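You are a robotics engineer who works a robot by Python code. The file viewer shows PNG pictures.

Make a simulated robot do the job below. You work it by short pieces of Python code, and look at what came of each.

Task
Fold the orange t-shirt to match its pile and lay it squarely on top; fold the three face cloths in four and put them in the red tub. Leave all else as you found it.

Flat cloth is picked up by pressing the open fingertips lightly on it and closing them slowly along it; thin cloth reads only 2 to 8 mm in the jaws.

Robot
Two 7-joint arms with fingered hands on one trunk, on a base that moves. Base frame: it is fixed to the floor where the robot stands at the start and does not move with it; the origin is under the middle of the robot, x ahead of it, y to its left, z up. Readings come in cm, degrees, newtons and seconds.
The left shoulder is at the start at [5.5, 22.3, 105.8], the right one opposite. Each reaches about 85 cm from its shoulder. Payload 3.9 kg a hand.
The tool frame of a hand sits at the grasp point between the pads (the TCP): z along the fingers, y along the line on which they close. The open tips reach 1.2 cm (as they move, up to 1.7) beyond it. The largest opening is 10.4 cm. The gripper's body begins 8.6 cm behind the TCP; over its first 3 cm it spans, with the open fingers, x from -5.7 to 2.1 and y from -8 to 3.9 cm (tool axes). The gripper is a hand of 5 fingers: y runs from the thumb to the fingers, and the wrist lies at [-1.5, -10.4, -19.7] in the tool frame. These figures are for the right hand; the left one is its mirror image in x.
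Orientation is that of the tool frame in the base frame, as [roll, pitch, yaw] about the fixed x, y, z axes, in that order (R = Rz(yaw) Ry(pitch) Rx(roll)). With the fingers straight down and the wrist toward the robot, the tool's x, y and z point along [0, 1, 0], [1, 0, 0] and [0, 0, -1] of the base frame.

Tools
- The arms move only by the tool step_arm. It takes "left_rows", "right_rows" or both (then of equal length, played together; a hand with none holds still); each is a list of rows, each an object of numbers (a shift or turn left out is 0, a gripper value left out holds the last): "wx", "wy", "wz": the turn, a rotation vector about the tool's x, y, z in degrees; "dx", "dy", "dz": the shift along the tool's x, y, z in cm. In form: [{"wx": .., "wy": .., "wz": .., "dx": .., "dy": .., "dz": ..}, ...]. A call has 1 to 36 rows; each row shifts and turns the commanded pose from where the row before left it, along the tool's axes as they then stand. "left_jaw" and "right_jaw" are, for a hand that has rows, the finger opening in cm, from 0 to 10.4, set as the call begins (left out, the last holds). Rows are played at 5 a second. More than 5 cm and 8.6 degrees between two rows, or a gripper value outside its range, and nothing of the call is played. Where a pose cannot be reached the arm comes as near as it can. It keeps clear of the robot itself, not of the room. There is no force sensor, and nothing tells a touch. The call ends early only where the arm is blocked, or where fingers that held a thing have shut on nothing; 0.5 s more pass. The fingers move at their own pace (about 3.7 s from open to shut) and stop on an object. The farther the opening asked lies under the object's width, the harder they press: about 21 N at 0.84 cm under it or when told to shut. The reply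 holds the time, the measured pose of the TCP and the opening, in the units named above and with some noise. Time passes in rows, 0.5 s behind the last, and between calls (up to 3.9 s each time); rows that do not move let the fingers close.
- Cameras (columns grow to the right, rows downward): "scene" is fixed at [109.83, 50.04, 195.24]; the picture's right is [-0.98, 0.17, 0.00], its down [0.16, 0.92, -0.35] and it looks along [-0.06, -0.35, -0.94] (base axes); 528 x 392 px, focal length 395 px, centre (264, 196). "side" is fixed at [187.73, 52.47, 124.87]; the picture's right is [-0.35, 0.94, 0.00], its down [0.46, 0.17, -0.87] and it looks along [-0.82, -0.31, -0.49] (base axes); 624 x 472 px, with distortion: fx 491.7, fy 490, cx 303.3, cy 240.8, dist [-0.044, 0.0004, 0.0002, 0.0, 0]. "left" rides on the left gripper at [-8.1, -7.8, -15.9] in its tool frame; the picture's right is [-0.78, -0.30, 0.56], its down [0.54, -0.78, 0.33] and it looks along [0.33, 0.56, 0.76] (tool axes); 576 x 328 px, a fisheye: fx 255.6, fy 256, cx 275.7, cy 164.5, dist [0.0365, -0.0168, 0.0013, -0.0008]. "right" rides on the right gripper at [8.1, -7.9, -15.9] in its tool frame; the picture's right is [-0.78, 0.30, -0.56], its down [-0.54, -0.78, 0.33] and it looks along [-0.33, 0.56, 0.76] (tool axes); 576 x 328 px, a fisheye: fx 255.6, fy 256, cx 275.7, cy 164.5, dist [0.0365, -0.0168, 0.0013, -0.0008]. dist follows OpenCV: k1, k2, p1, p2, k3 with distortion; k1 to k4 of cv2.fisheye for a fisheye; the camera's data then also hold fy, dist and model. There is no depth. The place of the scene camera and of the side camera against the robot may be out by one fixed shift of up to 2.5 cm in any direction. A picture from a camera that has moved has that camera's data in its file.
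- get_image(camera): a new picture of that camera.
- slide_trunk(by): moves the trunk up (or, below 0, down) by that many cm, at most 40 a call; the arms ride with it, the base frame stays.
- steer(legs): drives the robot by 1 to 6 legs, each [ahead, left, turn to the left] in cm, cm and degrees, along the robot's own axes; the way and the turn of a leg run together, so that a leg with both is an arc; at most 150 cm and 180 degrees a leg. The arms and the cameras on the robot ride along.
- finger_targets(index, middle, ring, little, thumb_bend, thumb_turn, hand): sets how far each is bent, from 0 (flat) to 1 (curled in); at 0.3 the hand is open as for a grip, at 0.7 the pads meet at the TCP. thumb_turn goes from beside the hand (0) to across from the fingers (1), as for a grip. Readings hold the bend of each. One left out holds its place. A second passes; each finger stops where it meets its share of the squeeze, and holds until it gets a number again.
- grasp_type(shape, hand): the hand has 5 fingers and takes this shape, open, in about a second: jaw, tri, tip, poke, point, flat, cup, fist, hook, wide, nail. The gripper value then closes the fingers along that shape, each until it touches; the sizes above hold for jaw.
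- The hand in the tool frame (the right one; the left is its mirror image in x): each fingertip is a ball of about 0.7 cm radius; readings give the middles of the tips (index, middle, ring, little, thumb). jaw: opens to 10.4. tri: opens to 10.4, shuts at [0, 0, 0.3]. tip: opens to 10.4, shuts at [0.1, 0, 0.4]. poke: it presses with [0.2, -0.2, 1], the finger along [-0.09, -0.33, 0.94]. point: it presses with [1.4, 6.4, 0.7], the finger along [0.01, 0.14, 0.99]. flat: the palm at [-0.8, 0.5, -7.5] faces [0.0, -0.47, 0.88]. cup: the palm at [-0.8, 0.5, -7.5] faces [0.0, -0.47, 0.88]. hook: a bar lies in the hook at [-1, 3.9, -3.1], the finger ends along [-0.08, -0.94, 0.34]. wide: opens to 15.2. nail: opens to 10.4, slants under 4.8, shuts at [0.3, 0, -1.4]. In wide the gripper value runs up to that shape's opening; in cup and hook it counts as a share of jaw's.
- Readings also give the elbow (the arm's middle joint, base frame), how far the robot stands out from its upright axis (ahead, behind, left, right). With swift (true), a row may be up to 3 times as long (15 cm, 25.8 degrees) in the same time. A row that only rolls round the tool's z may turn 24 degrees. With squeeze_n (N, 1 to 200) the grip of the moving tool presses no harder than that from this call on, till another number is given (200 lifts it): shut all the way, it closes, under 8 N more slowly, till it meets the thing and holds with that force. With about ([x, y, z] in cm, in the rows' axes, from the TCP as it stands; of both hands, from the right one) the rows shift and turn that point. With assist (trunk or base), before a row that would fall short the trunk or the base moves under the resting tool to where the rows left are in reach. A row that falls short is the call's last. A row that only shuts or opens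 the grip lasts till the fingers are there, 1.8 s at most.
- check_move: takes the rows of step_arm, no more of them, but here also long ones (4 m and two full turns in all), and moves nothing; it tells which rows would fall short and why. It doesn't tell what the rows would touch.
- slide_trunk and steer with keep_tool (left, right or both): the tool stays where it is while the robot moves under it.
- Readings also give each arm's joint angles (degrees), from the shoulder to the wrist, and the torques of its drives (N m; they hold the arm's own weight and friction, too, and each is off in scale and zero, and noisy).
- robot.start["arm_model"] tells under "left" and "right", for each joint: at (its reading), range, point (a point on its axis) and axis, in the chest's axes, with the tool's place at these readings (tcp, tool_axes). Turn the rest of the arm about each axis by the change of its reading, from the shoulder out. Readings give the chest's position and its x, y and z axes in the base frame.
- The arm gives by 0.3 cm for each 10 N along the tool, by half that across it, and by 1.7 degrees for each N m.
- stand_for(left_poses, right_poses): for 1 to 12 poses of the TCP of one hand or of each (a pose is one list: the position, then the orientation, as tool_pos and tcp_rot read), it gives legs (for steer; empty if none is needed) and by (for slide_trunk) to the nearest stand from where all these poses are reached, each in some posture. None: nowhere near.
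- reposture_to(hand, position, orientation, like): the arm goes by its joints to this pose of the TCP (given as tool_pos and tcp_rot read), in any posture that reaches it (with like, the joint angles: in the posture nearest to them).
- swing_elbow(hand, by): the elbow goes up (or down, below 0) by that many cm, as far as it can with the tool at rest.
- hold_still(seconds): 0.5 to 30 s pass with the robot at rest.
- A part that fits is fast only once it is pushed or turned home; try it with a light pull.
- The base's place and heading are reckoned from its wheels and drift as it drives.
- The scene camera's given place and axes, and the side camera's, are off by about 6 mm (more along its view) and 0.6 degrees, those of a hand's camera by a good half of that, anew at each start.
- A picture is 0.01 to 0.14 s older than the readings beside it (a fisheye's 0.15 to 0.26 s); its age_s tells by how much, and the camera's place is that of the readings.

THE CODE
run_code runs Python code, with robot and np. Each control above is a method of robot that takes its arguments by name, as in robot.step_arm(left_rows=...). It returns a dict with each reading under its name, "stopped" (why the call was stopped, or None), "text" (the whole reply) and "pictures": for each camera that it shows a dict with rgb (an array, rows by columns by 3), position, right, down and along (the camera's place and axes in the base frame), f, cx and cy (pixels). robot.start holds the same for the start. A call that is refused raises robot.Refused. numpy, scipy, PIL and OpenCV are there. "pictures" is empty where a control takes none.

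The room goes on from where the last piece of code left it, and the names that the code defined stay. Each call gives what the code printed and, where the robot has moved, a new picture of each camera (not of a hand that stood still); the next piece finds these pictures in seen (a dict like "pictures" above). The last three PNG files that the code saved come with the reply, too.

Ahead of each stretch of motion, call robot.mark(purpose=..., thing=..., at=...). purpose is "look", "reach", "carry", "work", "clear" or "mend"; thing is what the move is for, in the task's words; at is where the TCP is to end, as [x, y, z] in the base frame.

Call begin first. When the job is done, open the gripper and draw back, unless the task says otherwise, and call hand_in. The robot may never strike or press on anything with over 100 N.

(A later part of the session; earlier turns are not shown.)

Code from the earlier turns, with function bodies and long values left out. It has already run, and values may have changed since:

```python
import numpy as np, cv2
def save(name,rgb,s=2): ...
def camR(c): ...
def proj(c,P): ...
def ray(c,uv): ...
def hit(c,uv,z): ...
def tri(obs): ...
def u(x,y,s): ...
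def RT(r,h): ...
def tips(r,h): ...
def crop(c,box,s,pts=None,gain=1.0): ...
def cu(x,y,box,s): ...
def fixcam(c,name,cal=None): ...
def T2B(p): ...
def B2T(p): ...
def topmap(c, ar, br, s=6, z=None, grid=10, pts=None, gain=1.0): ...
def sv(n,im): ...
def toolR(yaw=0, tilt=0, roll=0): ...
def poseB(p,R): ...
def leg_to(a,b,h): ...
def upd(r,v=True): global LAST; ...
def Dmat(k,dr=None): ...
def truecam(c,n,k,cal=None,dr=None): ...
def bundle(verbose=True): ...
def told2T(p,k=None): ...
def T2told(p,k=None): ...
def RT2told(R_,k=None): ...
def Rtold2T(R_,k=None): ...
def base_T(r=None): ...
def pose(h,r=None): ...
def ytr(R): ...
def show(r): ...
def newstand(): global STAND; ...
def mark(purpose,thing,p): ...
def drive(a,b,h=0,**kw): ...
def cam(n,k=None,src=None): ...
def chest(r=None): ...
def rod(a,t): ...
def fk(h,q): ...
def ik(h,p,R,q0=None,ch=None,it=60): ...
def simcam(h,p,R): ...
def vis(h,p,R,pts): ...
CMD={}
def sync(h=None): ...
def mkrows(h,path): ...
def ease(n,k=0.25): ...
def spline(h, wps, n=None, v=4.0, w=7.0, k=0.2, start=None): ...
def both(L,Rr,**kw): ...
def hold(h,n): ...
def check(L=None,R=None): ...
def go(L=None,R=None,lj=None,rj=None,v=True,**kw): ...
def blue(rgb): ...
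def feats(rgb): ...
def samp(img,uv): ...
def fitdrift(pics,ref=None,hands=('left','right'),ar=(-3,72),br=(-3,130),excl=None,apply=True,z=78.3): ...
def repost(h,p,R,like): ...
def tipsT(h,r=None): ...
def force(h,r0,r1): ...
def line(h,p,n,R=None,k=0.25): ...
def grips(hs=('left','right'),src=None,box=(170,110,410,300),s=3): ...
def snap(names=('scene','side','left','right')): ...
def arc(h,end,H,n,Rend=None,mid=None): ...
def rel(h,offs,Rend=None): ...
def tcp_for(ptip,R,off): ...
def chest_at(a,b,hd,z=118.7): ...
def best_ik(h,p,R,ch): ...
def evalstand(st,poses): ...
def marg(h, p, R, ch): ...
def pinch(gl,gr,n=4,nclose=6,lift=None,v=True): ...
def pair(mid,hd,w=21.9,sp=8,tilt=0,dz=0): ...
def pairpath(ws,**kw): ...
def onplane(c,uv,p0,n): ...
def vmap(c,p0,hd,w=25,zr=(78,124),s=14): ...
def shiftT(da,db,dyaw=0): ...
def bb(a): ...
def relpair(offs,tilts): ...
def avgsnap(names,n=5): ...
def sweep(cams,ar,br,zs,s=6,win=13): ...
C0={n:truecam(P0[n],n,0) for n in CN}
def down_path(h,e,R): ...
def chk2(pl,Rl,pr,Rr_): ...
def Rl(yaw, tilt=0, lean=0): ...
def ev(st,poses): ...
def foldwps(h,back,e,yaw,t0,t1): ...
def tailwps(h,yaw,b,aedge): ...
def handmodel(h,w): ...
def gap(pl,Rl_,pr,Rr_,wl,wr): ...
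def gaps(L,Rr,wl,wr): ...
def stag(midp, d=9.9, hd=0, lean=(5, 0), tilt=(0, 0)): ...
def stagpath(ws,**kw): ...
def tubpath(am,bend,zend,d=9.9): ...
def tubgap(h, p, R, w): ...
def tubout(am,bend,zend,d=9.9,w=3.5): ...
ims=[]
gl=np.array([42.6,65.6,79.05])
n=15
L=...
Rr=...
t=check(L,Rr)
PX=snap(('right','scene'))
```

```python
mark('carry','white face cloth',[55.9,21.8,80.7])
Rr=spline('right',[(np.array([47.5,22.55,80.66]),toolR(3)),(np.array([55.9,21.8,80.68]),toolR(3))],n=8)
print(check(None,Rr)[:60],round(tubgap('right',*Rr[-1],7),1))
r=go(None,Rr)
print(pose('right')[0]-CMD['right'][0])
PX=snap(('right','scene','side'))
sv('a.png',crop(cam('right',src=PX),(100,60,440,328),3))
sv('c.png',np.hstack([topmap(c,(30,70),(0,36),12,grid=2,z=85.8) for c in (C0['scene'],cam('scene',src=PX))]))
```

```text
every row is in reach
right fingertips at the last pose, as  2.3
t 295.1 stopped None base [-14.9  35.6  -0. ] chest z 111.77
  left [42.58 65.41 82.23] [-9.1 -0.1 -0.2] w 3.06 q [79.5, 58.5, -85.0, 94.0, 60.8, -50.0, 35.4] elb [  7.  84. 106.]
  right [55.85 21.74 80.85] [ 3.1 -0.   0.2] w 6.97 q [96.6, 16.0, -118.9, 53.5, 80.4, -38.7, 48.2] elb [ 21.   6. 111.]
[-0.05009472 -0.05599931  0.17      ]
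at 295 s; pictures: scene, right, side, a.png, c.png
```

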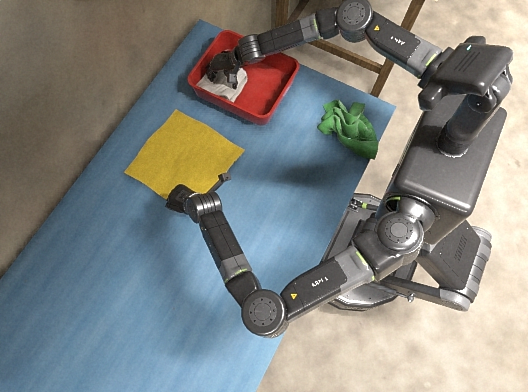

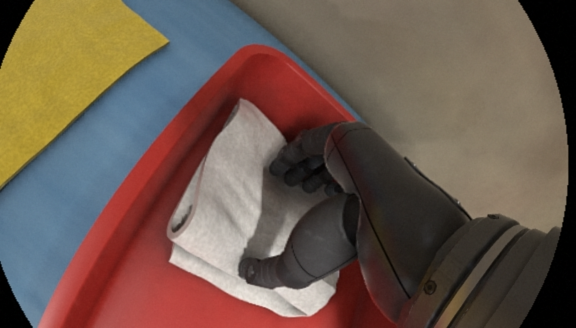

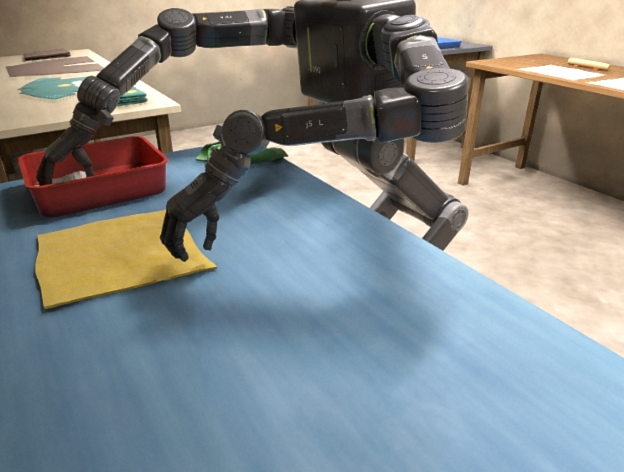

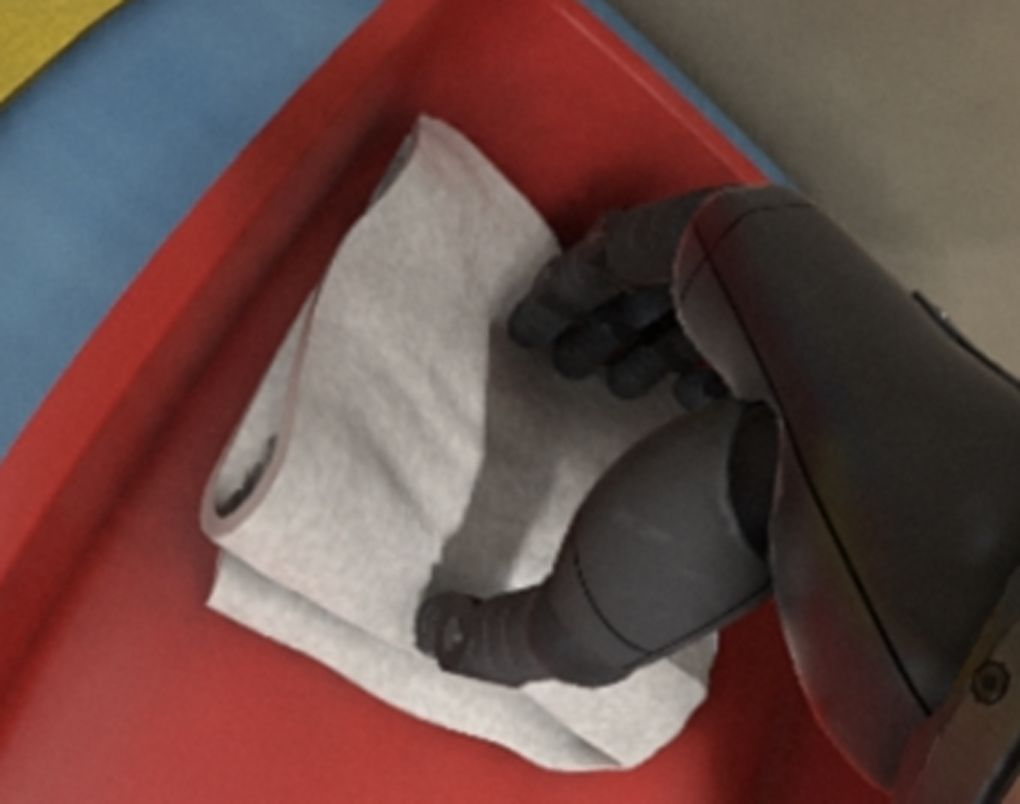

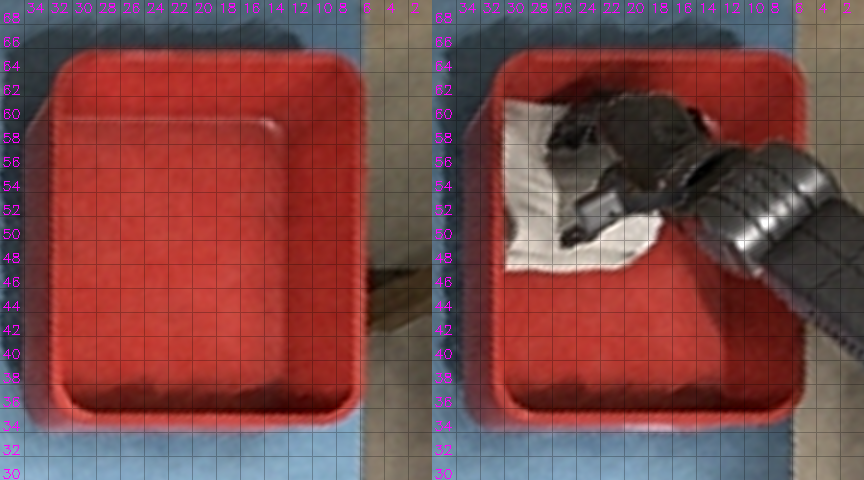

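```python
gr=np.array([41.05,42.2,79.05])
mark('reach','yellow face cloth',gr)
R1=spline('right',[(np.array([55.7,21.8,83.5]),toolR(3))],n=2)
R2=spline('right',[(np.array([54,23,89]),toolR(3)),(np.array([48,32,91.]),toolR(2)),(np.array([42.5,40.5,88.]),toolR(2)),(gr+[0,0,3.2],toolR(1))],v=3.8,start=R1[-1])
Rr=R1+R2
print(len(Rr),check(None,Rr)[:60],[round(tubgap('right',p,R,6),1) for p,R in Rr])
r=go(None,Rr,None,None,v=False) if False else None
r=go(None,R1,v=False); r=go(None,R2,None,3.0)
PX=avgsnap(('scene','side','left','right'),3)
tp=np.vstack([tipsT('left'),tipsT('right')])
sv('c.png',np.hstack([topmap(cam(n,src=PX),(33,55),(35,73),16,grid=2,z=78.5,pts=tp) for n in ('left','right')]))
sv('b.png',np.hstack([crop(cam('scene',src=PX),(170,10,320,150),4),crop(cam('side',src=PX),(10,100,185,240),4)]))
```

```text
13 every row is in reach
right fingertips at the last pose, as  [2.8, 3.2, 4.3, 5.9, 6.3, 4.7, 4.0, 4.0, 4.2, 4.9, 5.0, 5.1, 5.1]
t 299.2 stopped None base [-14.9  35.6  -0. ] chest z 111.74
  left [42.62 65.43 82.21] [-9.1 -0.1 -0.2] w 3.06 q [79.6, 58.6, -85.0, 94.1, 60.7, -50.2, 35.5] elb [  7.  84. 106.]
  right [41.03 42.07 82.24] [ 1.3 -0.1 -0.1] w 2.92 q [102.2, 1.0, -116.9, 80.4, 60.9, -60.6, 93.1] elb [ 21.  14. 114.]
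at 299 s; pictures: scene, right, side, c.png, b.png
```

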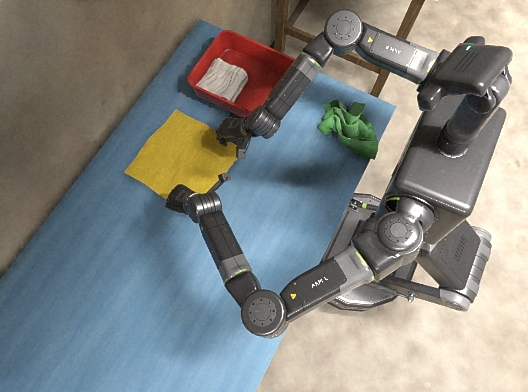

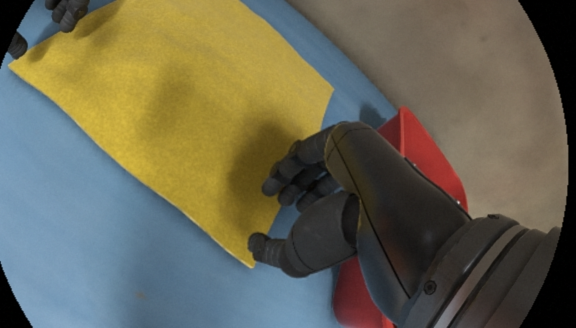

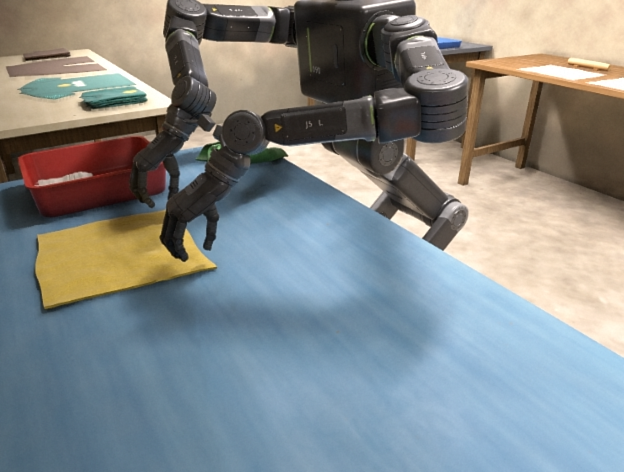

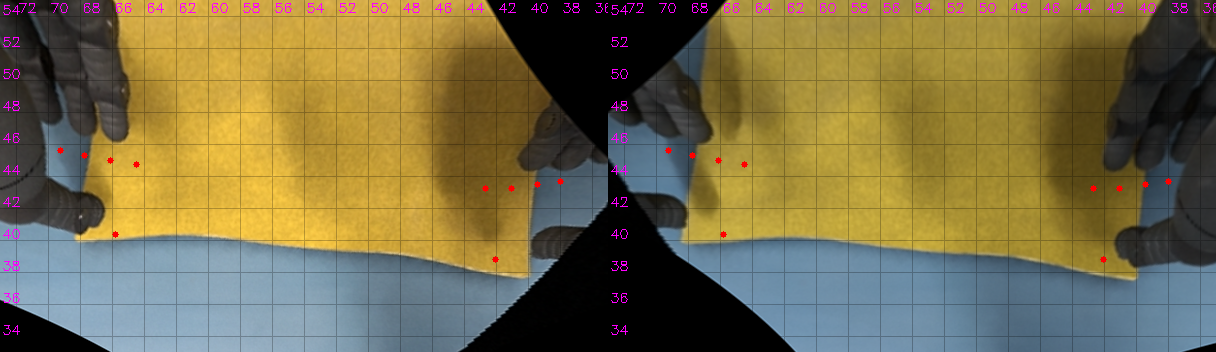

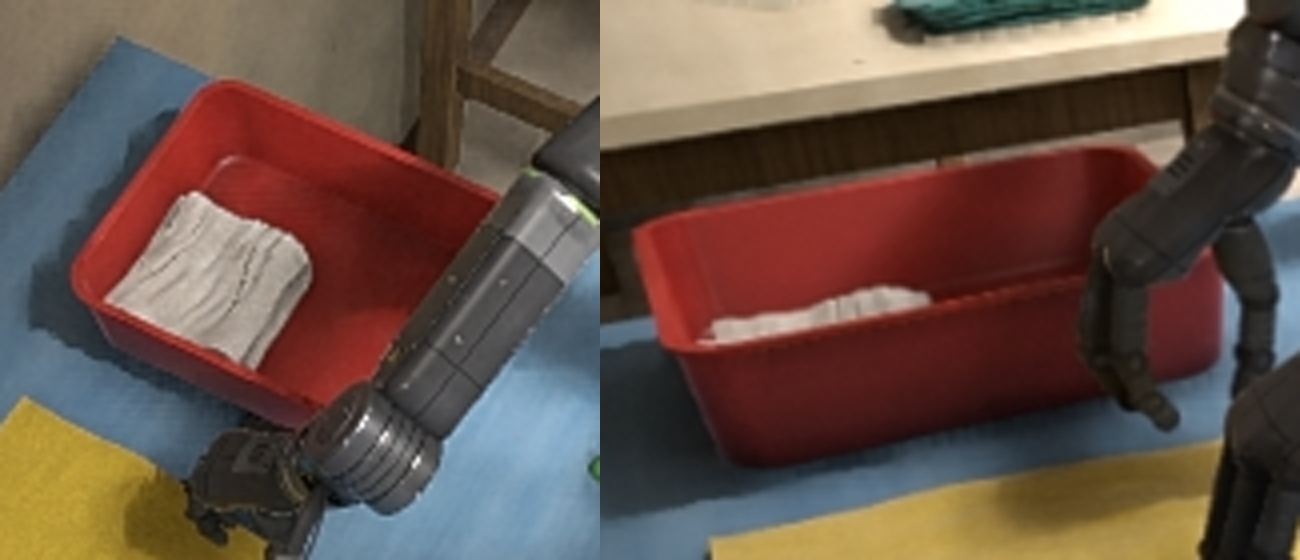

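```python
gl=np.array([43.15,65.8,79.05]); gr=np.array([41.05,42.35,79.05])
r=pinch(gl,gr,n=3,nclose=3)
PX=snap(('left','right'))
sv('a.png',grips(src=PX))
```

```text
off left [ 0.05 -0.24  0.31]
  off right [ 0.04 -0.18  0.33]
left press [ 0.05 -0.24  0.31] [[45.05, 64.66, 79.03], [45.43, 66.35, 79.05], [40.94, 65.92, 79.07]]
right press [ 0.04 -0.18  0.33] [[43.31, 42.78, 78.87], [43.27, 41.09, 79.05], [38.82, 42.11, 79.1]]
  off left [ 0.09 -0.19  0.41]
  off right [ 0.06 -0.15  0.41]
left shut 0.0 [[-0.74, 0.48, 0.53], [1.06, 0.4, 0.43], [2.8, -0.07, -0.08], [4.33, 0.15, -1.18], [-0.11, -0.92, 0.36]]
right shut 0.0 [[0.64, 0.42, 0.44], [-1.12, 0.58, 0.5], [-2.81, -0.04, -0.01], [-4.13, 0.17, -1.21], [0.03, -1.08, 0.46]]
at 303 s; pictures: scene, right, left, side, a.png
```

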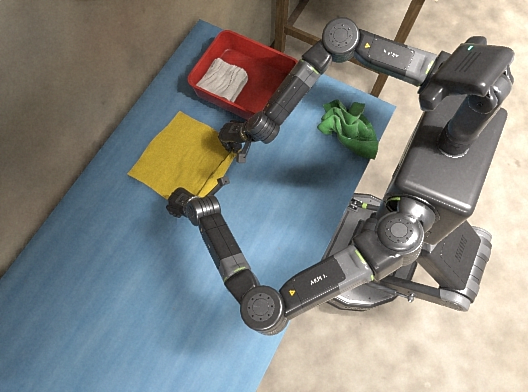

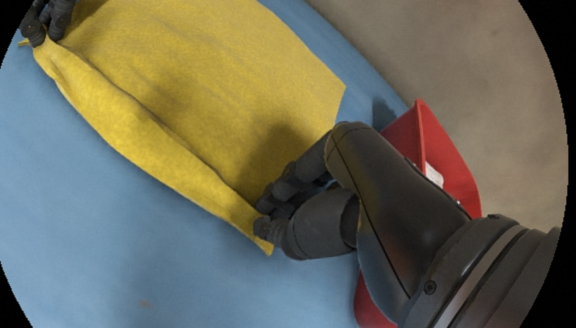

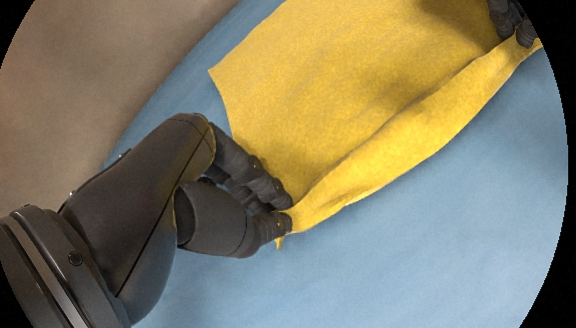

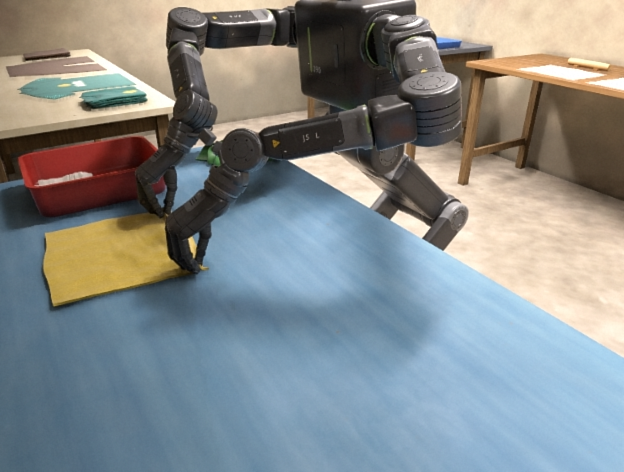

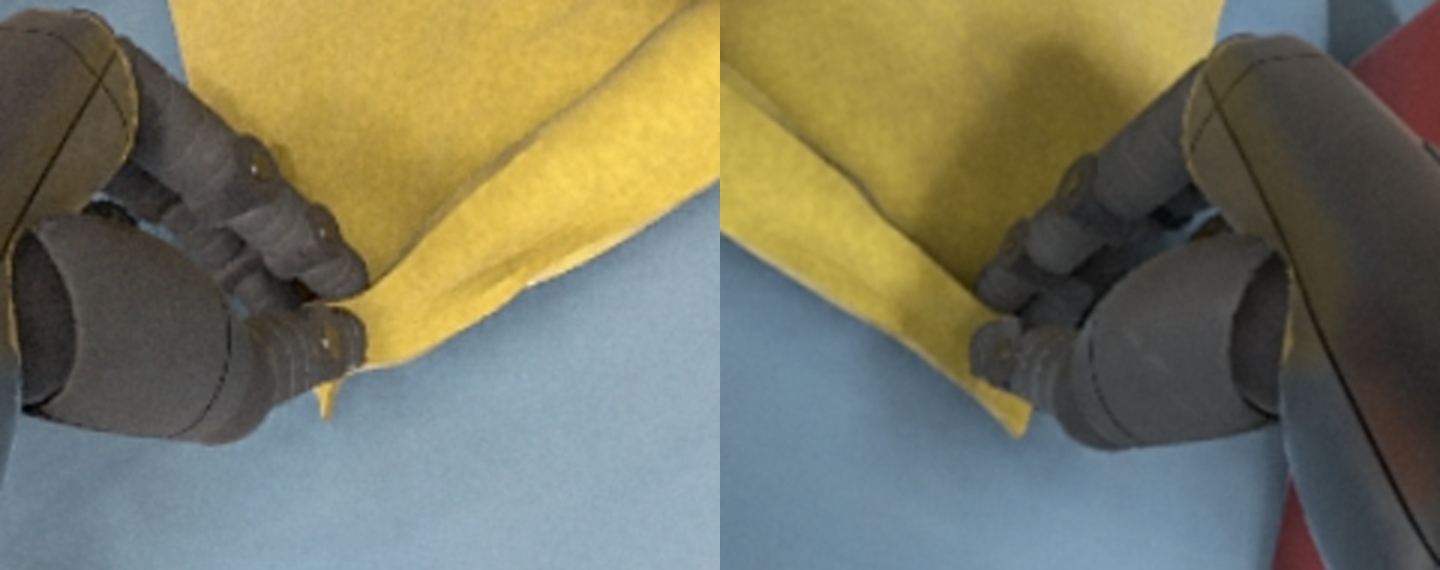

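```python
mark('work','yellow face cloth',[22.5,64,88])
L,Rr=pairpath([((40.8,54.0,81.0),-4.5,23.6,5,0),((33,53.2,84.3),-2,23.7,5,-3),((22.5,52.5,88.0),0,23.7,5,-9)],v=3.0)
t=check(L,Rr); print(len(L),t[:100])
r=go(L,Rr)
PX=avgsnap(('scene','side','left','right'),2)
sv('b.png',crop(cam('side',src=PX),(130,100,380,280),4))
ims=[topmap(cam(n,src=PX),(16,48),(33,71),13,grid=2,z=78.5) for n in ('side','left','right')]
sv('c.png',np.hstack(ims))
```

```text
10 every row is in reach
left fingertips at the last pose, as now bent (base frame): [[105.3, 18.2, 87.
t 305.3 stopped None base [-14.9  35.6  -0. ] chest z 111.68
  left [22.45 64.2  88.02] [-5.1 -9.1 -0.1] w 0.0 q [83.4, 80.7, -82.1, 134.9, 63.9, -70.9, 53.2] elb [ -4.  90. 110.]
  right [22.54 40.53 88.06] [ 4.9 -8.8 -0.2] w 0.0 q [110.8, 7.9, -107.7, 116.1, 68.9, -76.5, 107.9] elb [ 20.  10. 120.]
at 305 s; pictures: scene, right, left, side, b.png, c.png
```

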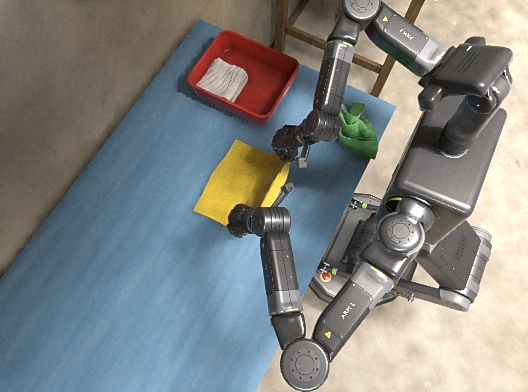

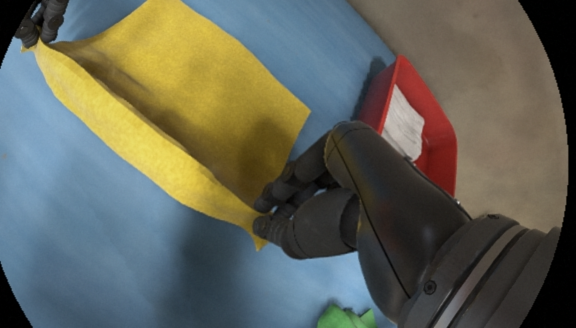

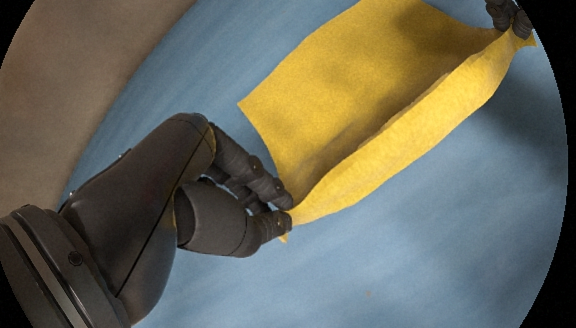

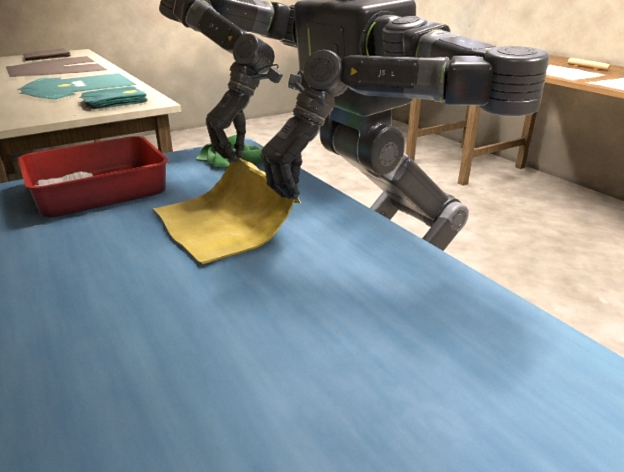

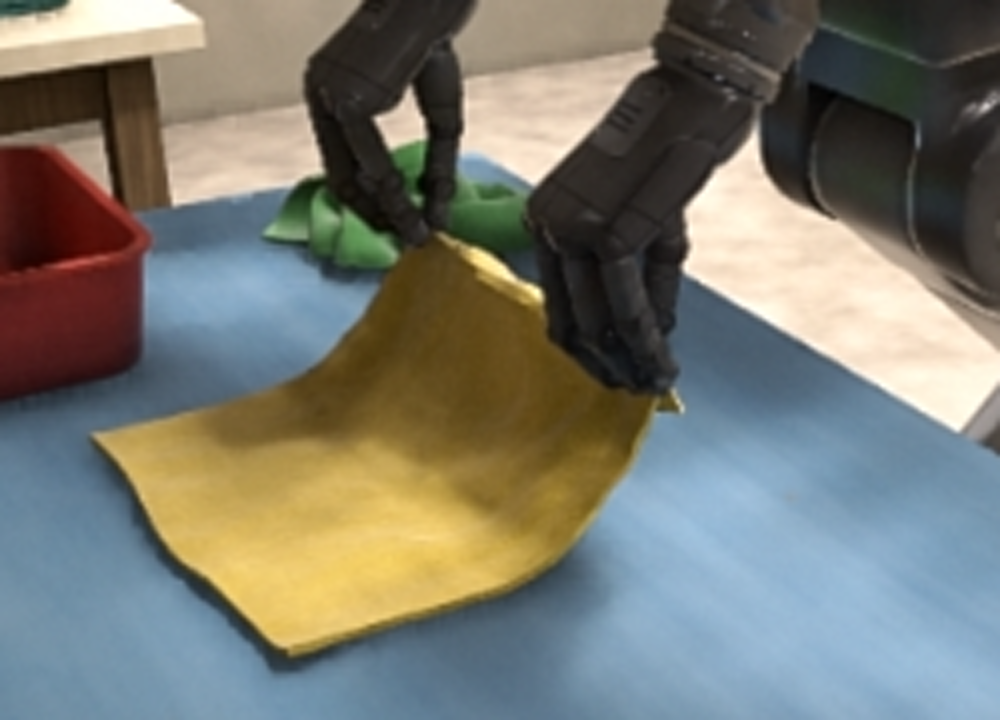

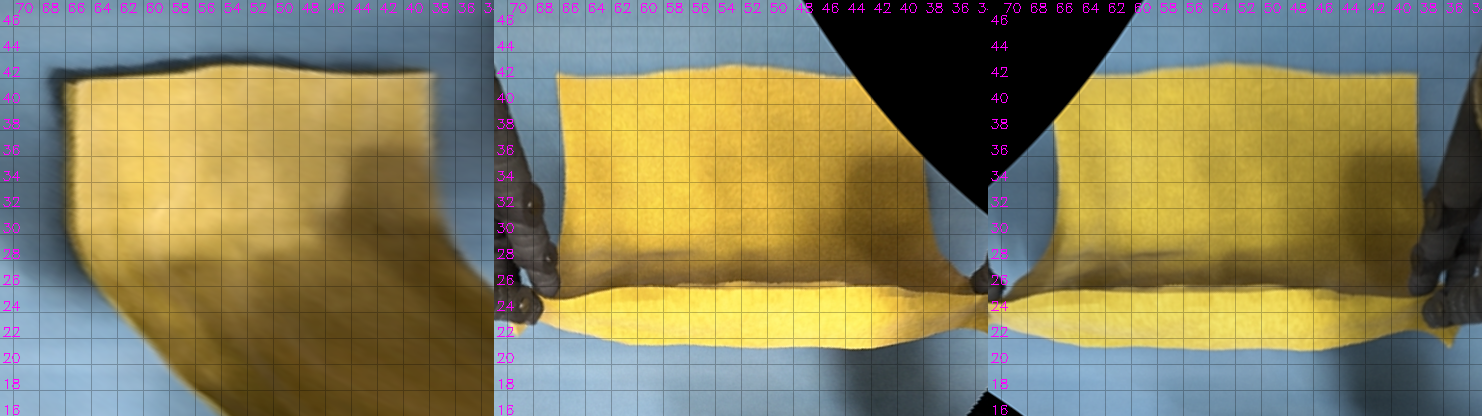

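```python
mark('work','yellow face cloth',[37.4,64,81])
L,Rr=pairpath([((28,52.3,88.4),0,23.7,5,-12),((33,52.2,87.0),0,23.7,5,-16),((36.4,52.15,84.0),0,23.7,5,-20),((37.4,52.1,81.0),0,23.7,5,-22)],v=2.4)
t=check(L,Rr); print(len(L),t[:100])
if t.startswith('every'):
    r=go(L,Rr)
    PX=snap(('left','right','side'))
    sv('a.png',np.hstack([topmap(cam(n,src=PX),(24,48),(33,71),13,grid=2,z=79) for n in ('left','right')]))
    mark('clear','yellow face cloth',[38,64,85.5])
    offs=[(0,0,0),(0,0,0.1),(0.1,0,0.6),(0.3,0,1.8),(0.5,0,3.4),(0.6,0,4.5)]
    r=go(rel('left',offs,toolR(-8,-12)),rel('right',offs,toolR(8,-12)),4.5,4.5)
    PX=avgsnap(('scene','side','left','right'),2)
    sv('b.png',crop(cam('side',src=PX),(110,140,330,300),4))
    ims=[topmap(cam(n,src=PX),(24,48),(33,71),13,grid=2,z=79) for n in ('side','left','right')]
    sv('c.png',np.hstack(ims))
```

```text
10 every row is in reach
left fingertips at the last pose, as now bent (base frame): [[116.7, 8.9, 80.3
t 307.8 stopped None base [-14.9  35.6  -0. ] chest z 111.72
  left [37.44 63.76 80.98] [ -5.3 -22.    0. ] w 0.0 q [81.9, 52.1, -84.9, 89.5, 73.3, -71.9, 34.1] elb [ 10.  82. 107.]
  right [37.43 40.13 81.04] [  5.1 -22.1  -0.2] w 0.0 q [96.7, 3.9, -107.7, 71.6, 82.8, -67.1, 65.9] elb [ 22.  13. 112.]
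t 310.3 stopped None base [-14.9  35.6  -0. ] chest z 111.7
  left [38.05 63.81 85.53] [ -8.2 -12.1  -0.1] w 4.46 q [85.3, 57.8, -84.0, 98.3, 70.3, -67.4, 35.4] elb [  8.  84. 108.]
  right [38.03 40.16 85.54] [  7.8 -12.   -0.1] w 4.42 q [103.5, 7.2, -109.2, 82.5, 75.7, -64.2, 73.6] elb [ 21.  11. 116.]
at 310 s; pictures: scene, right, left, side, a.png, b.png, c.png
```

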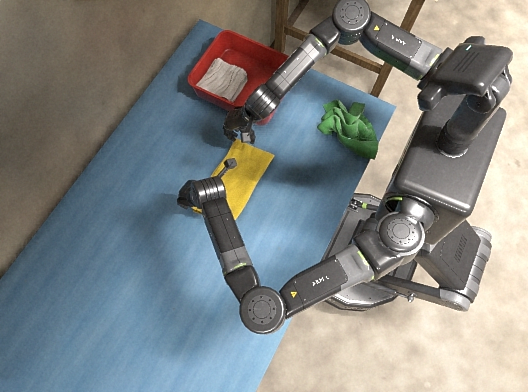

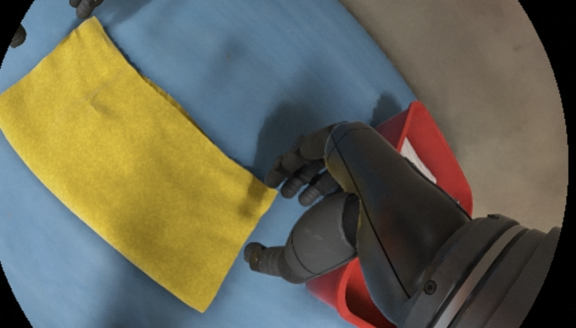

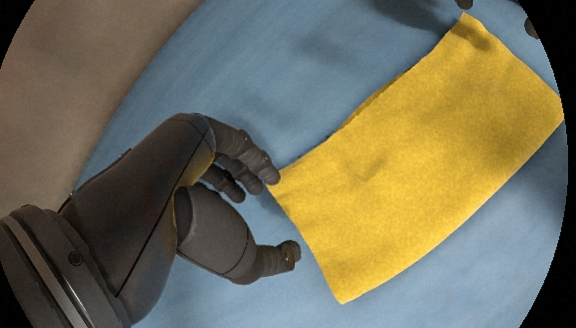

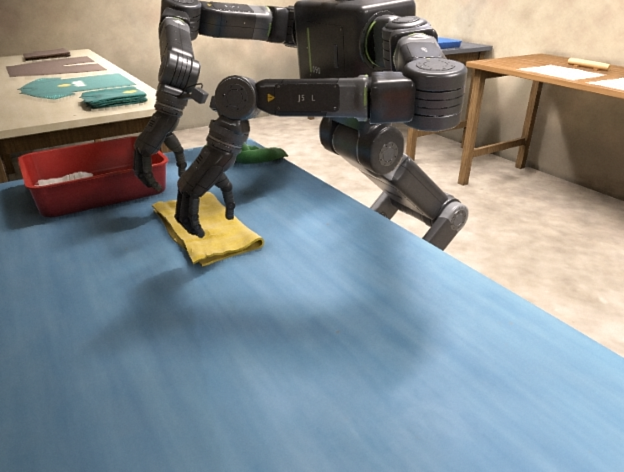

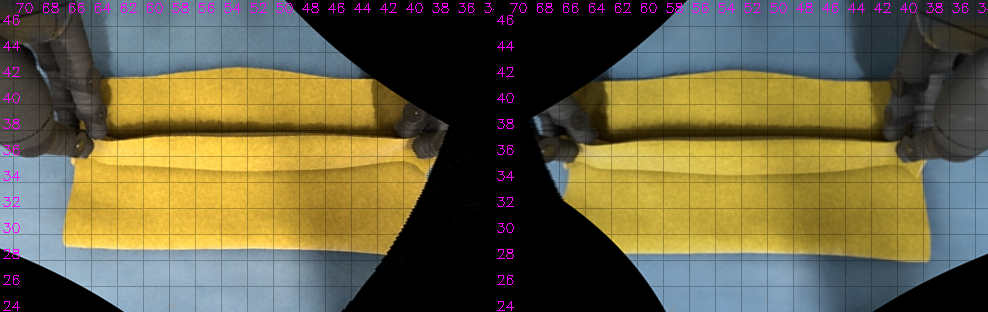

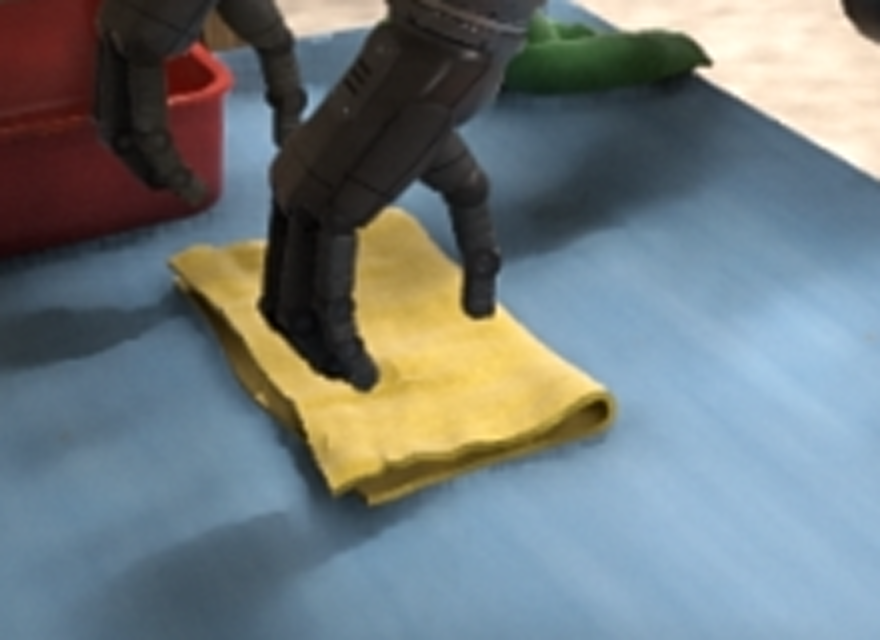

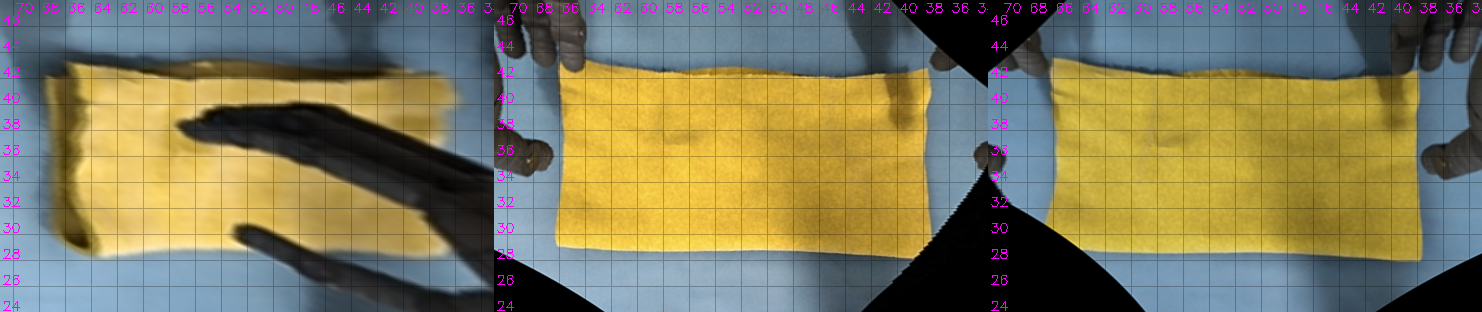

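```python
gl=np.array([30.1,52.35,79.15]); gr=np.array([40.2,51.95,79.15]); RL=Rl(-92,0,5); RR=Rl(88,0,0)
L,Rr=both([(np.array([32,62,86.]),Rl(-52,-4,2)),(np.array([29.5,56.3,84.6]),Rl(-85,0,5)),(gl+[0,0,3.2],RL)],[(np.array([40.3,43,86.]),Rl(50,-4)),(np.array([40.8,48.3,84.6]),Rl(82,0)),(gr+[0,0,3.2],RR)],w=8.0,k=0.15)
t=check(L,Rr); print(len(L),t[:200]); G=gaps(L,Rr,6,6); print(G,[round(tubgap('right',p,R,6),1) for p,R in Rr])
if t.startswith('every') and min(G)>1.2:
    mark('reach','yellow face cloth',gr)
    r=go(L,Rr,6,6)
    PX=snap()
    tp=np.vstack([tipsT('left'),tipsT('right')])
    ims=[topmap(cam(n,src=PX),(24,48),(33,71),13,grid=2,z=79,pts=tp) for n in ('side','left','right')]
    sv('c.png',np.hstack(ims))
```

```text
14 every row is in reach
left fingertips at the last pose, as now bent (base frame): [[101.8, 3.0, 81.8], [103.1, 1.9, 82.0], [104.4, 0.8, 82.4], [105.3, -0.2, 83.9], [106.1, 7.3, 82.0]]
right fingertips
[4.1, 5.7, 7.7, 9.9, 12.0, 11.8, 11.0, 9.9, 8.0, 6.0, 4.6, 4.2, 3.5, 3.0] [4.3, 4.9, 5.8, 6.9, 7.0, 7.2, 7.5, 7.9, 8.4, 9.1, 10.0, 11.2, 12.9, 13.7]
t 313.6 stopped None base [-14.9  35.6  -0. ] chest z 111.71
  left [30.06 52.19 82.37] [-92.1  -0.2   4.9] w 6.0 q [76.4, 55.1, -81.3, 102.8, 103.9, -57.8, -54.8] elb [  8.  83. 105.]
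  right [40.2  51.87 82.34] [88.1 -0.1  0.3] w 5.91 q [85.0, -8.3, -88.9, 41.3, 108.1, -56.5, -47.7] elb [ 20.  20. 106.]
at 314 s; pictures: scene, right, left, side, c.png
```

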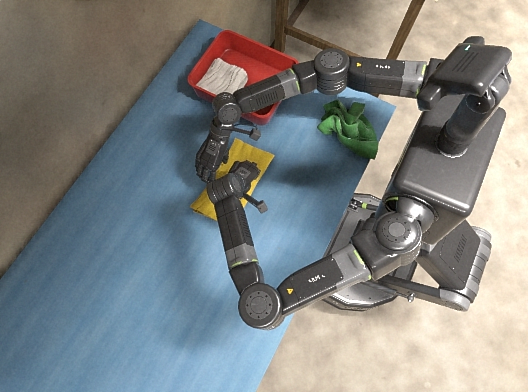

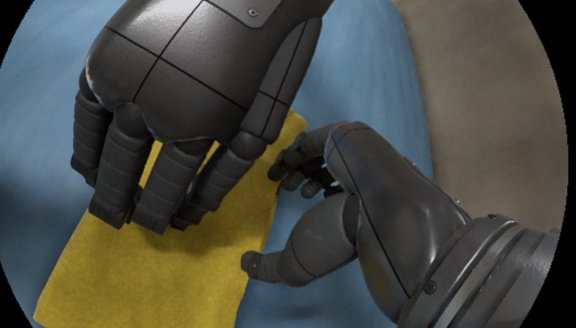

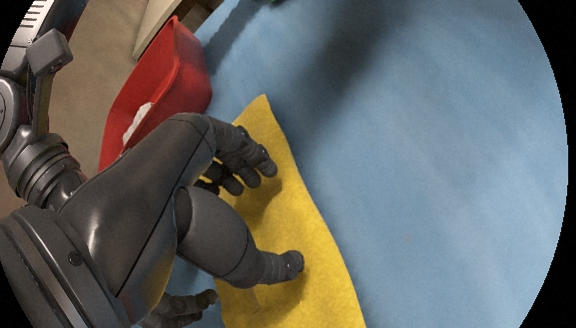

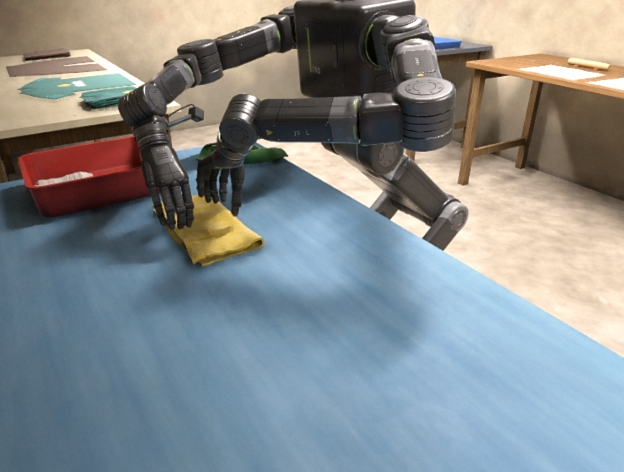

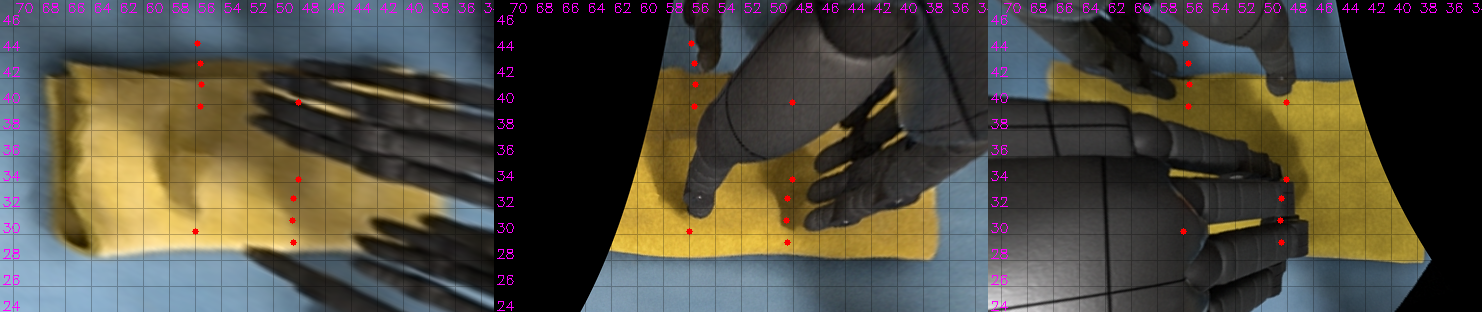

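```python
r=pinch(gl,gr,n=3,nclose=4)
mark('work','yellow face cloth',[42,46,93])
L,Rr=stagpath([((35.1,52.1,84),10.1,-2,(6,1)),((35.5,51.3,90),10.1,-2,(7,4)),((38,47,93.3),10.1,-1,(8,7))],v=2.8)
t=check(L,Rr); print(len(L),t[:100],gaps(L,Rr,.5,1))
r=go(L,Rr)
PX=avgsnap(('scene','side','left','right'),2)
sv('b.png',crop(cam('side',src=PX),(100,100,300,260),5))
sv('a.png',np.hstack([crop(cam(h,src=PX),(130,60,410,328),3,gain=1) for h in ('left','right')]))
sv('c.png',np.hstack([topmap(c,(30,70),(0,36),12,grid=2,z=85.8) for c in (C0['scene'],cam('scene',src=PX),cam('side',src=PX))]))
```

```text
off left [ 0.04 -0.2   0.46]
  off right [ 0.03 -0.06  0.49]
left press [ 0.04 -0.2   0.46] [[29.58, 48.59, 79.2], [31.1, 48.51, 79.42], [30.29, 56.06, 79.23]]
right press [ 0.03 -0.06  0.49] [[39.85, 55.56, 79.31], [41.51, 55.52, 79.2], [40.1, 48.06, 79.3]]
  off left [ 0.14 -0.3   0.54]
  off right [-0.14  0.04  0.56]
left shut 0.12 [[-0.75, 0.77, 0.37], [1.02, 0.54, 0.45], [2.8, 0.24, 0.05], [4.26, 0.2, -1.25], [0.16, -1.43, 0.3]]
right shut 0.0 [[0.71, 0.57, 0.46], [-1.04, 0.42, 0.42], [-2.81, 0.04, 0.06], [-4.21, 0.24, -1.19], [0.33, -1.49, 0.38]]
8 every row is in reach
left fingertips at the last pose, as now bent (base frame): [[102.1, -1.2, 92. [3.0, 3.0, 2.9, 2.7, 2.5, 2.4, 2.2, 2.1]
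t 321.0 stopped None base [-14.9  35.6  -0. ] chest z 111.8
  left [33.05 46.89 93.32] [-91.2   0.2   7.8] w 0.12 q [88.2, 47.2, -77.4, 101.3, 104.9, -64.7, -43.2] elb [ 12.  80. 109.]
  right [43.07 46.86 93.29] [89.   0.1 -6.7] w 0.0 q [95.3, 1.8, -86.2, 53.6, 107.3, -60.4, -44.3] elb [ 21.  14. 112.]
at 323 s; pictures: scene, right, left, side, b.png, a.png, c.png
```

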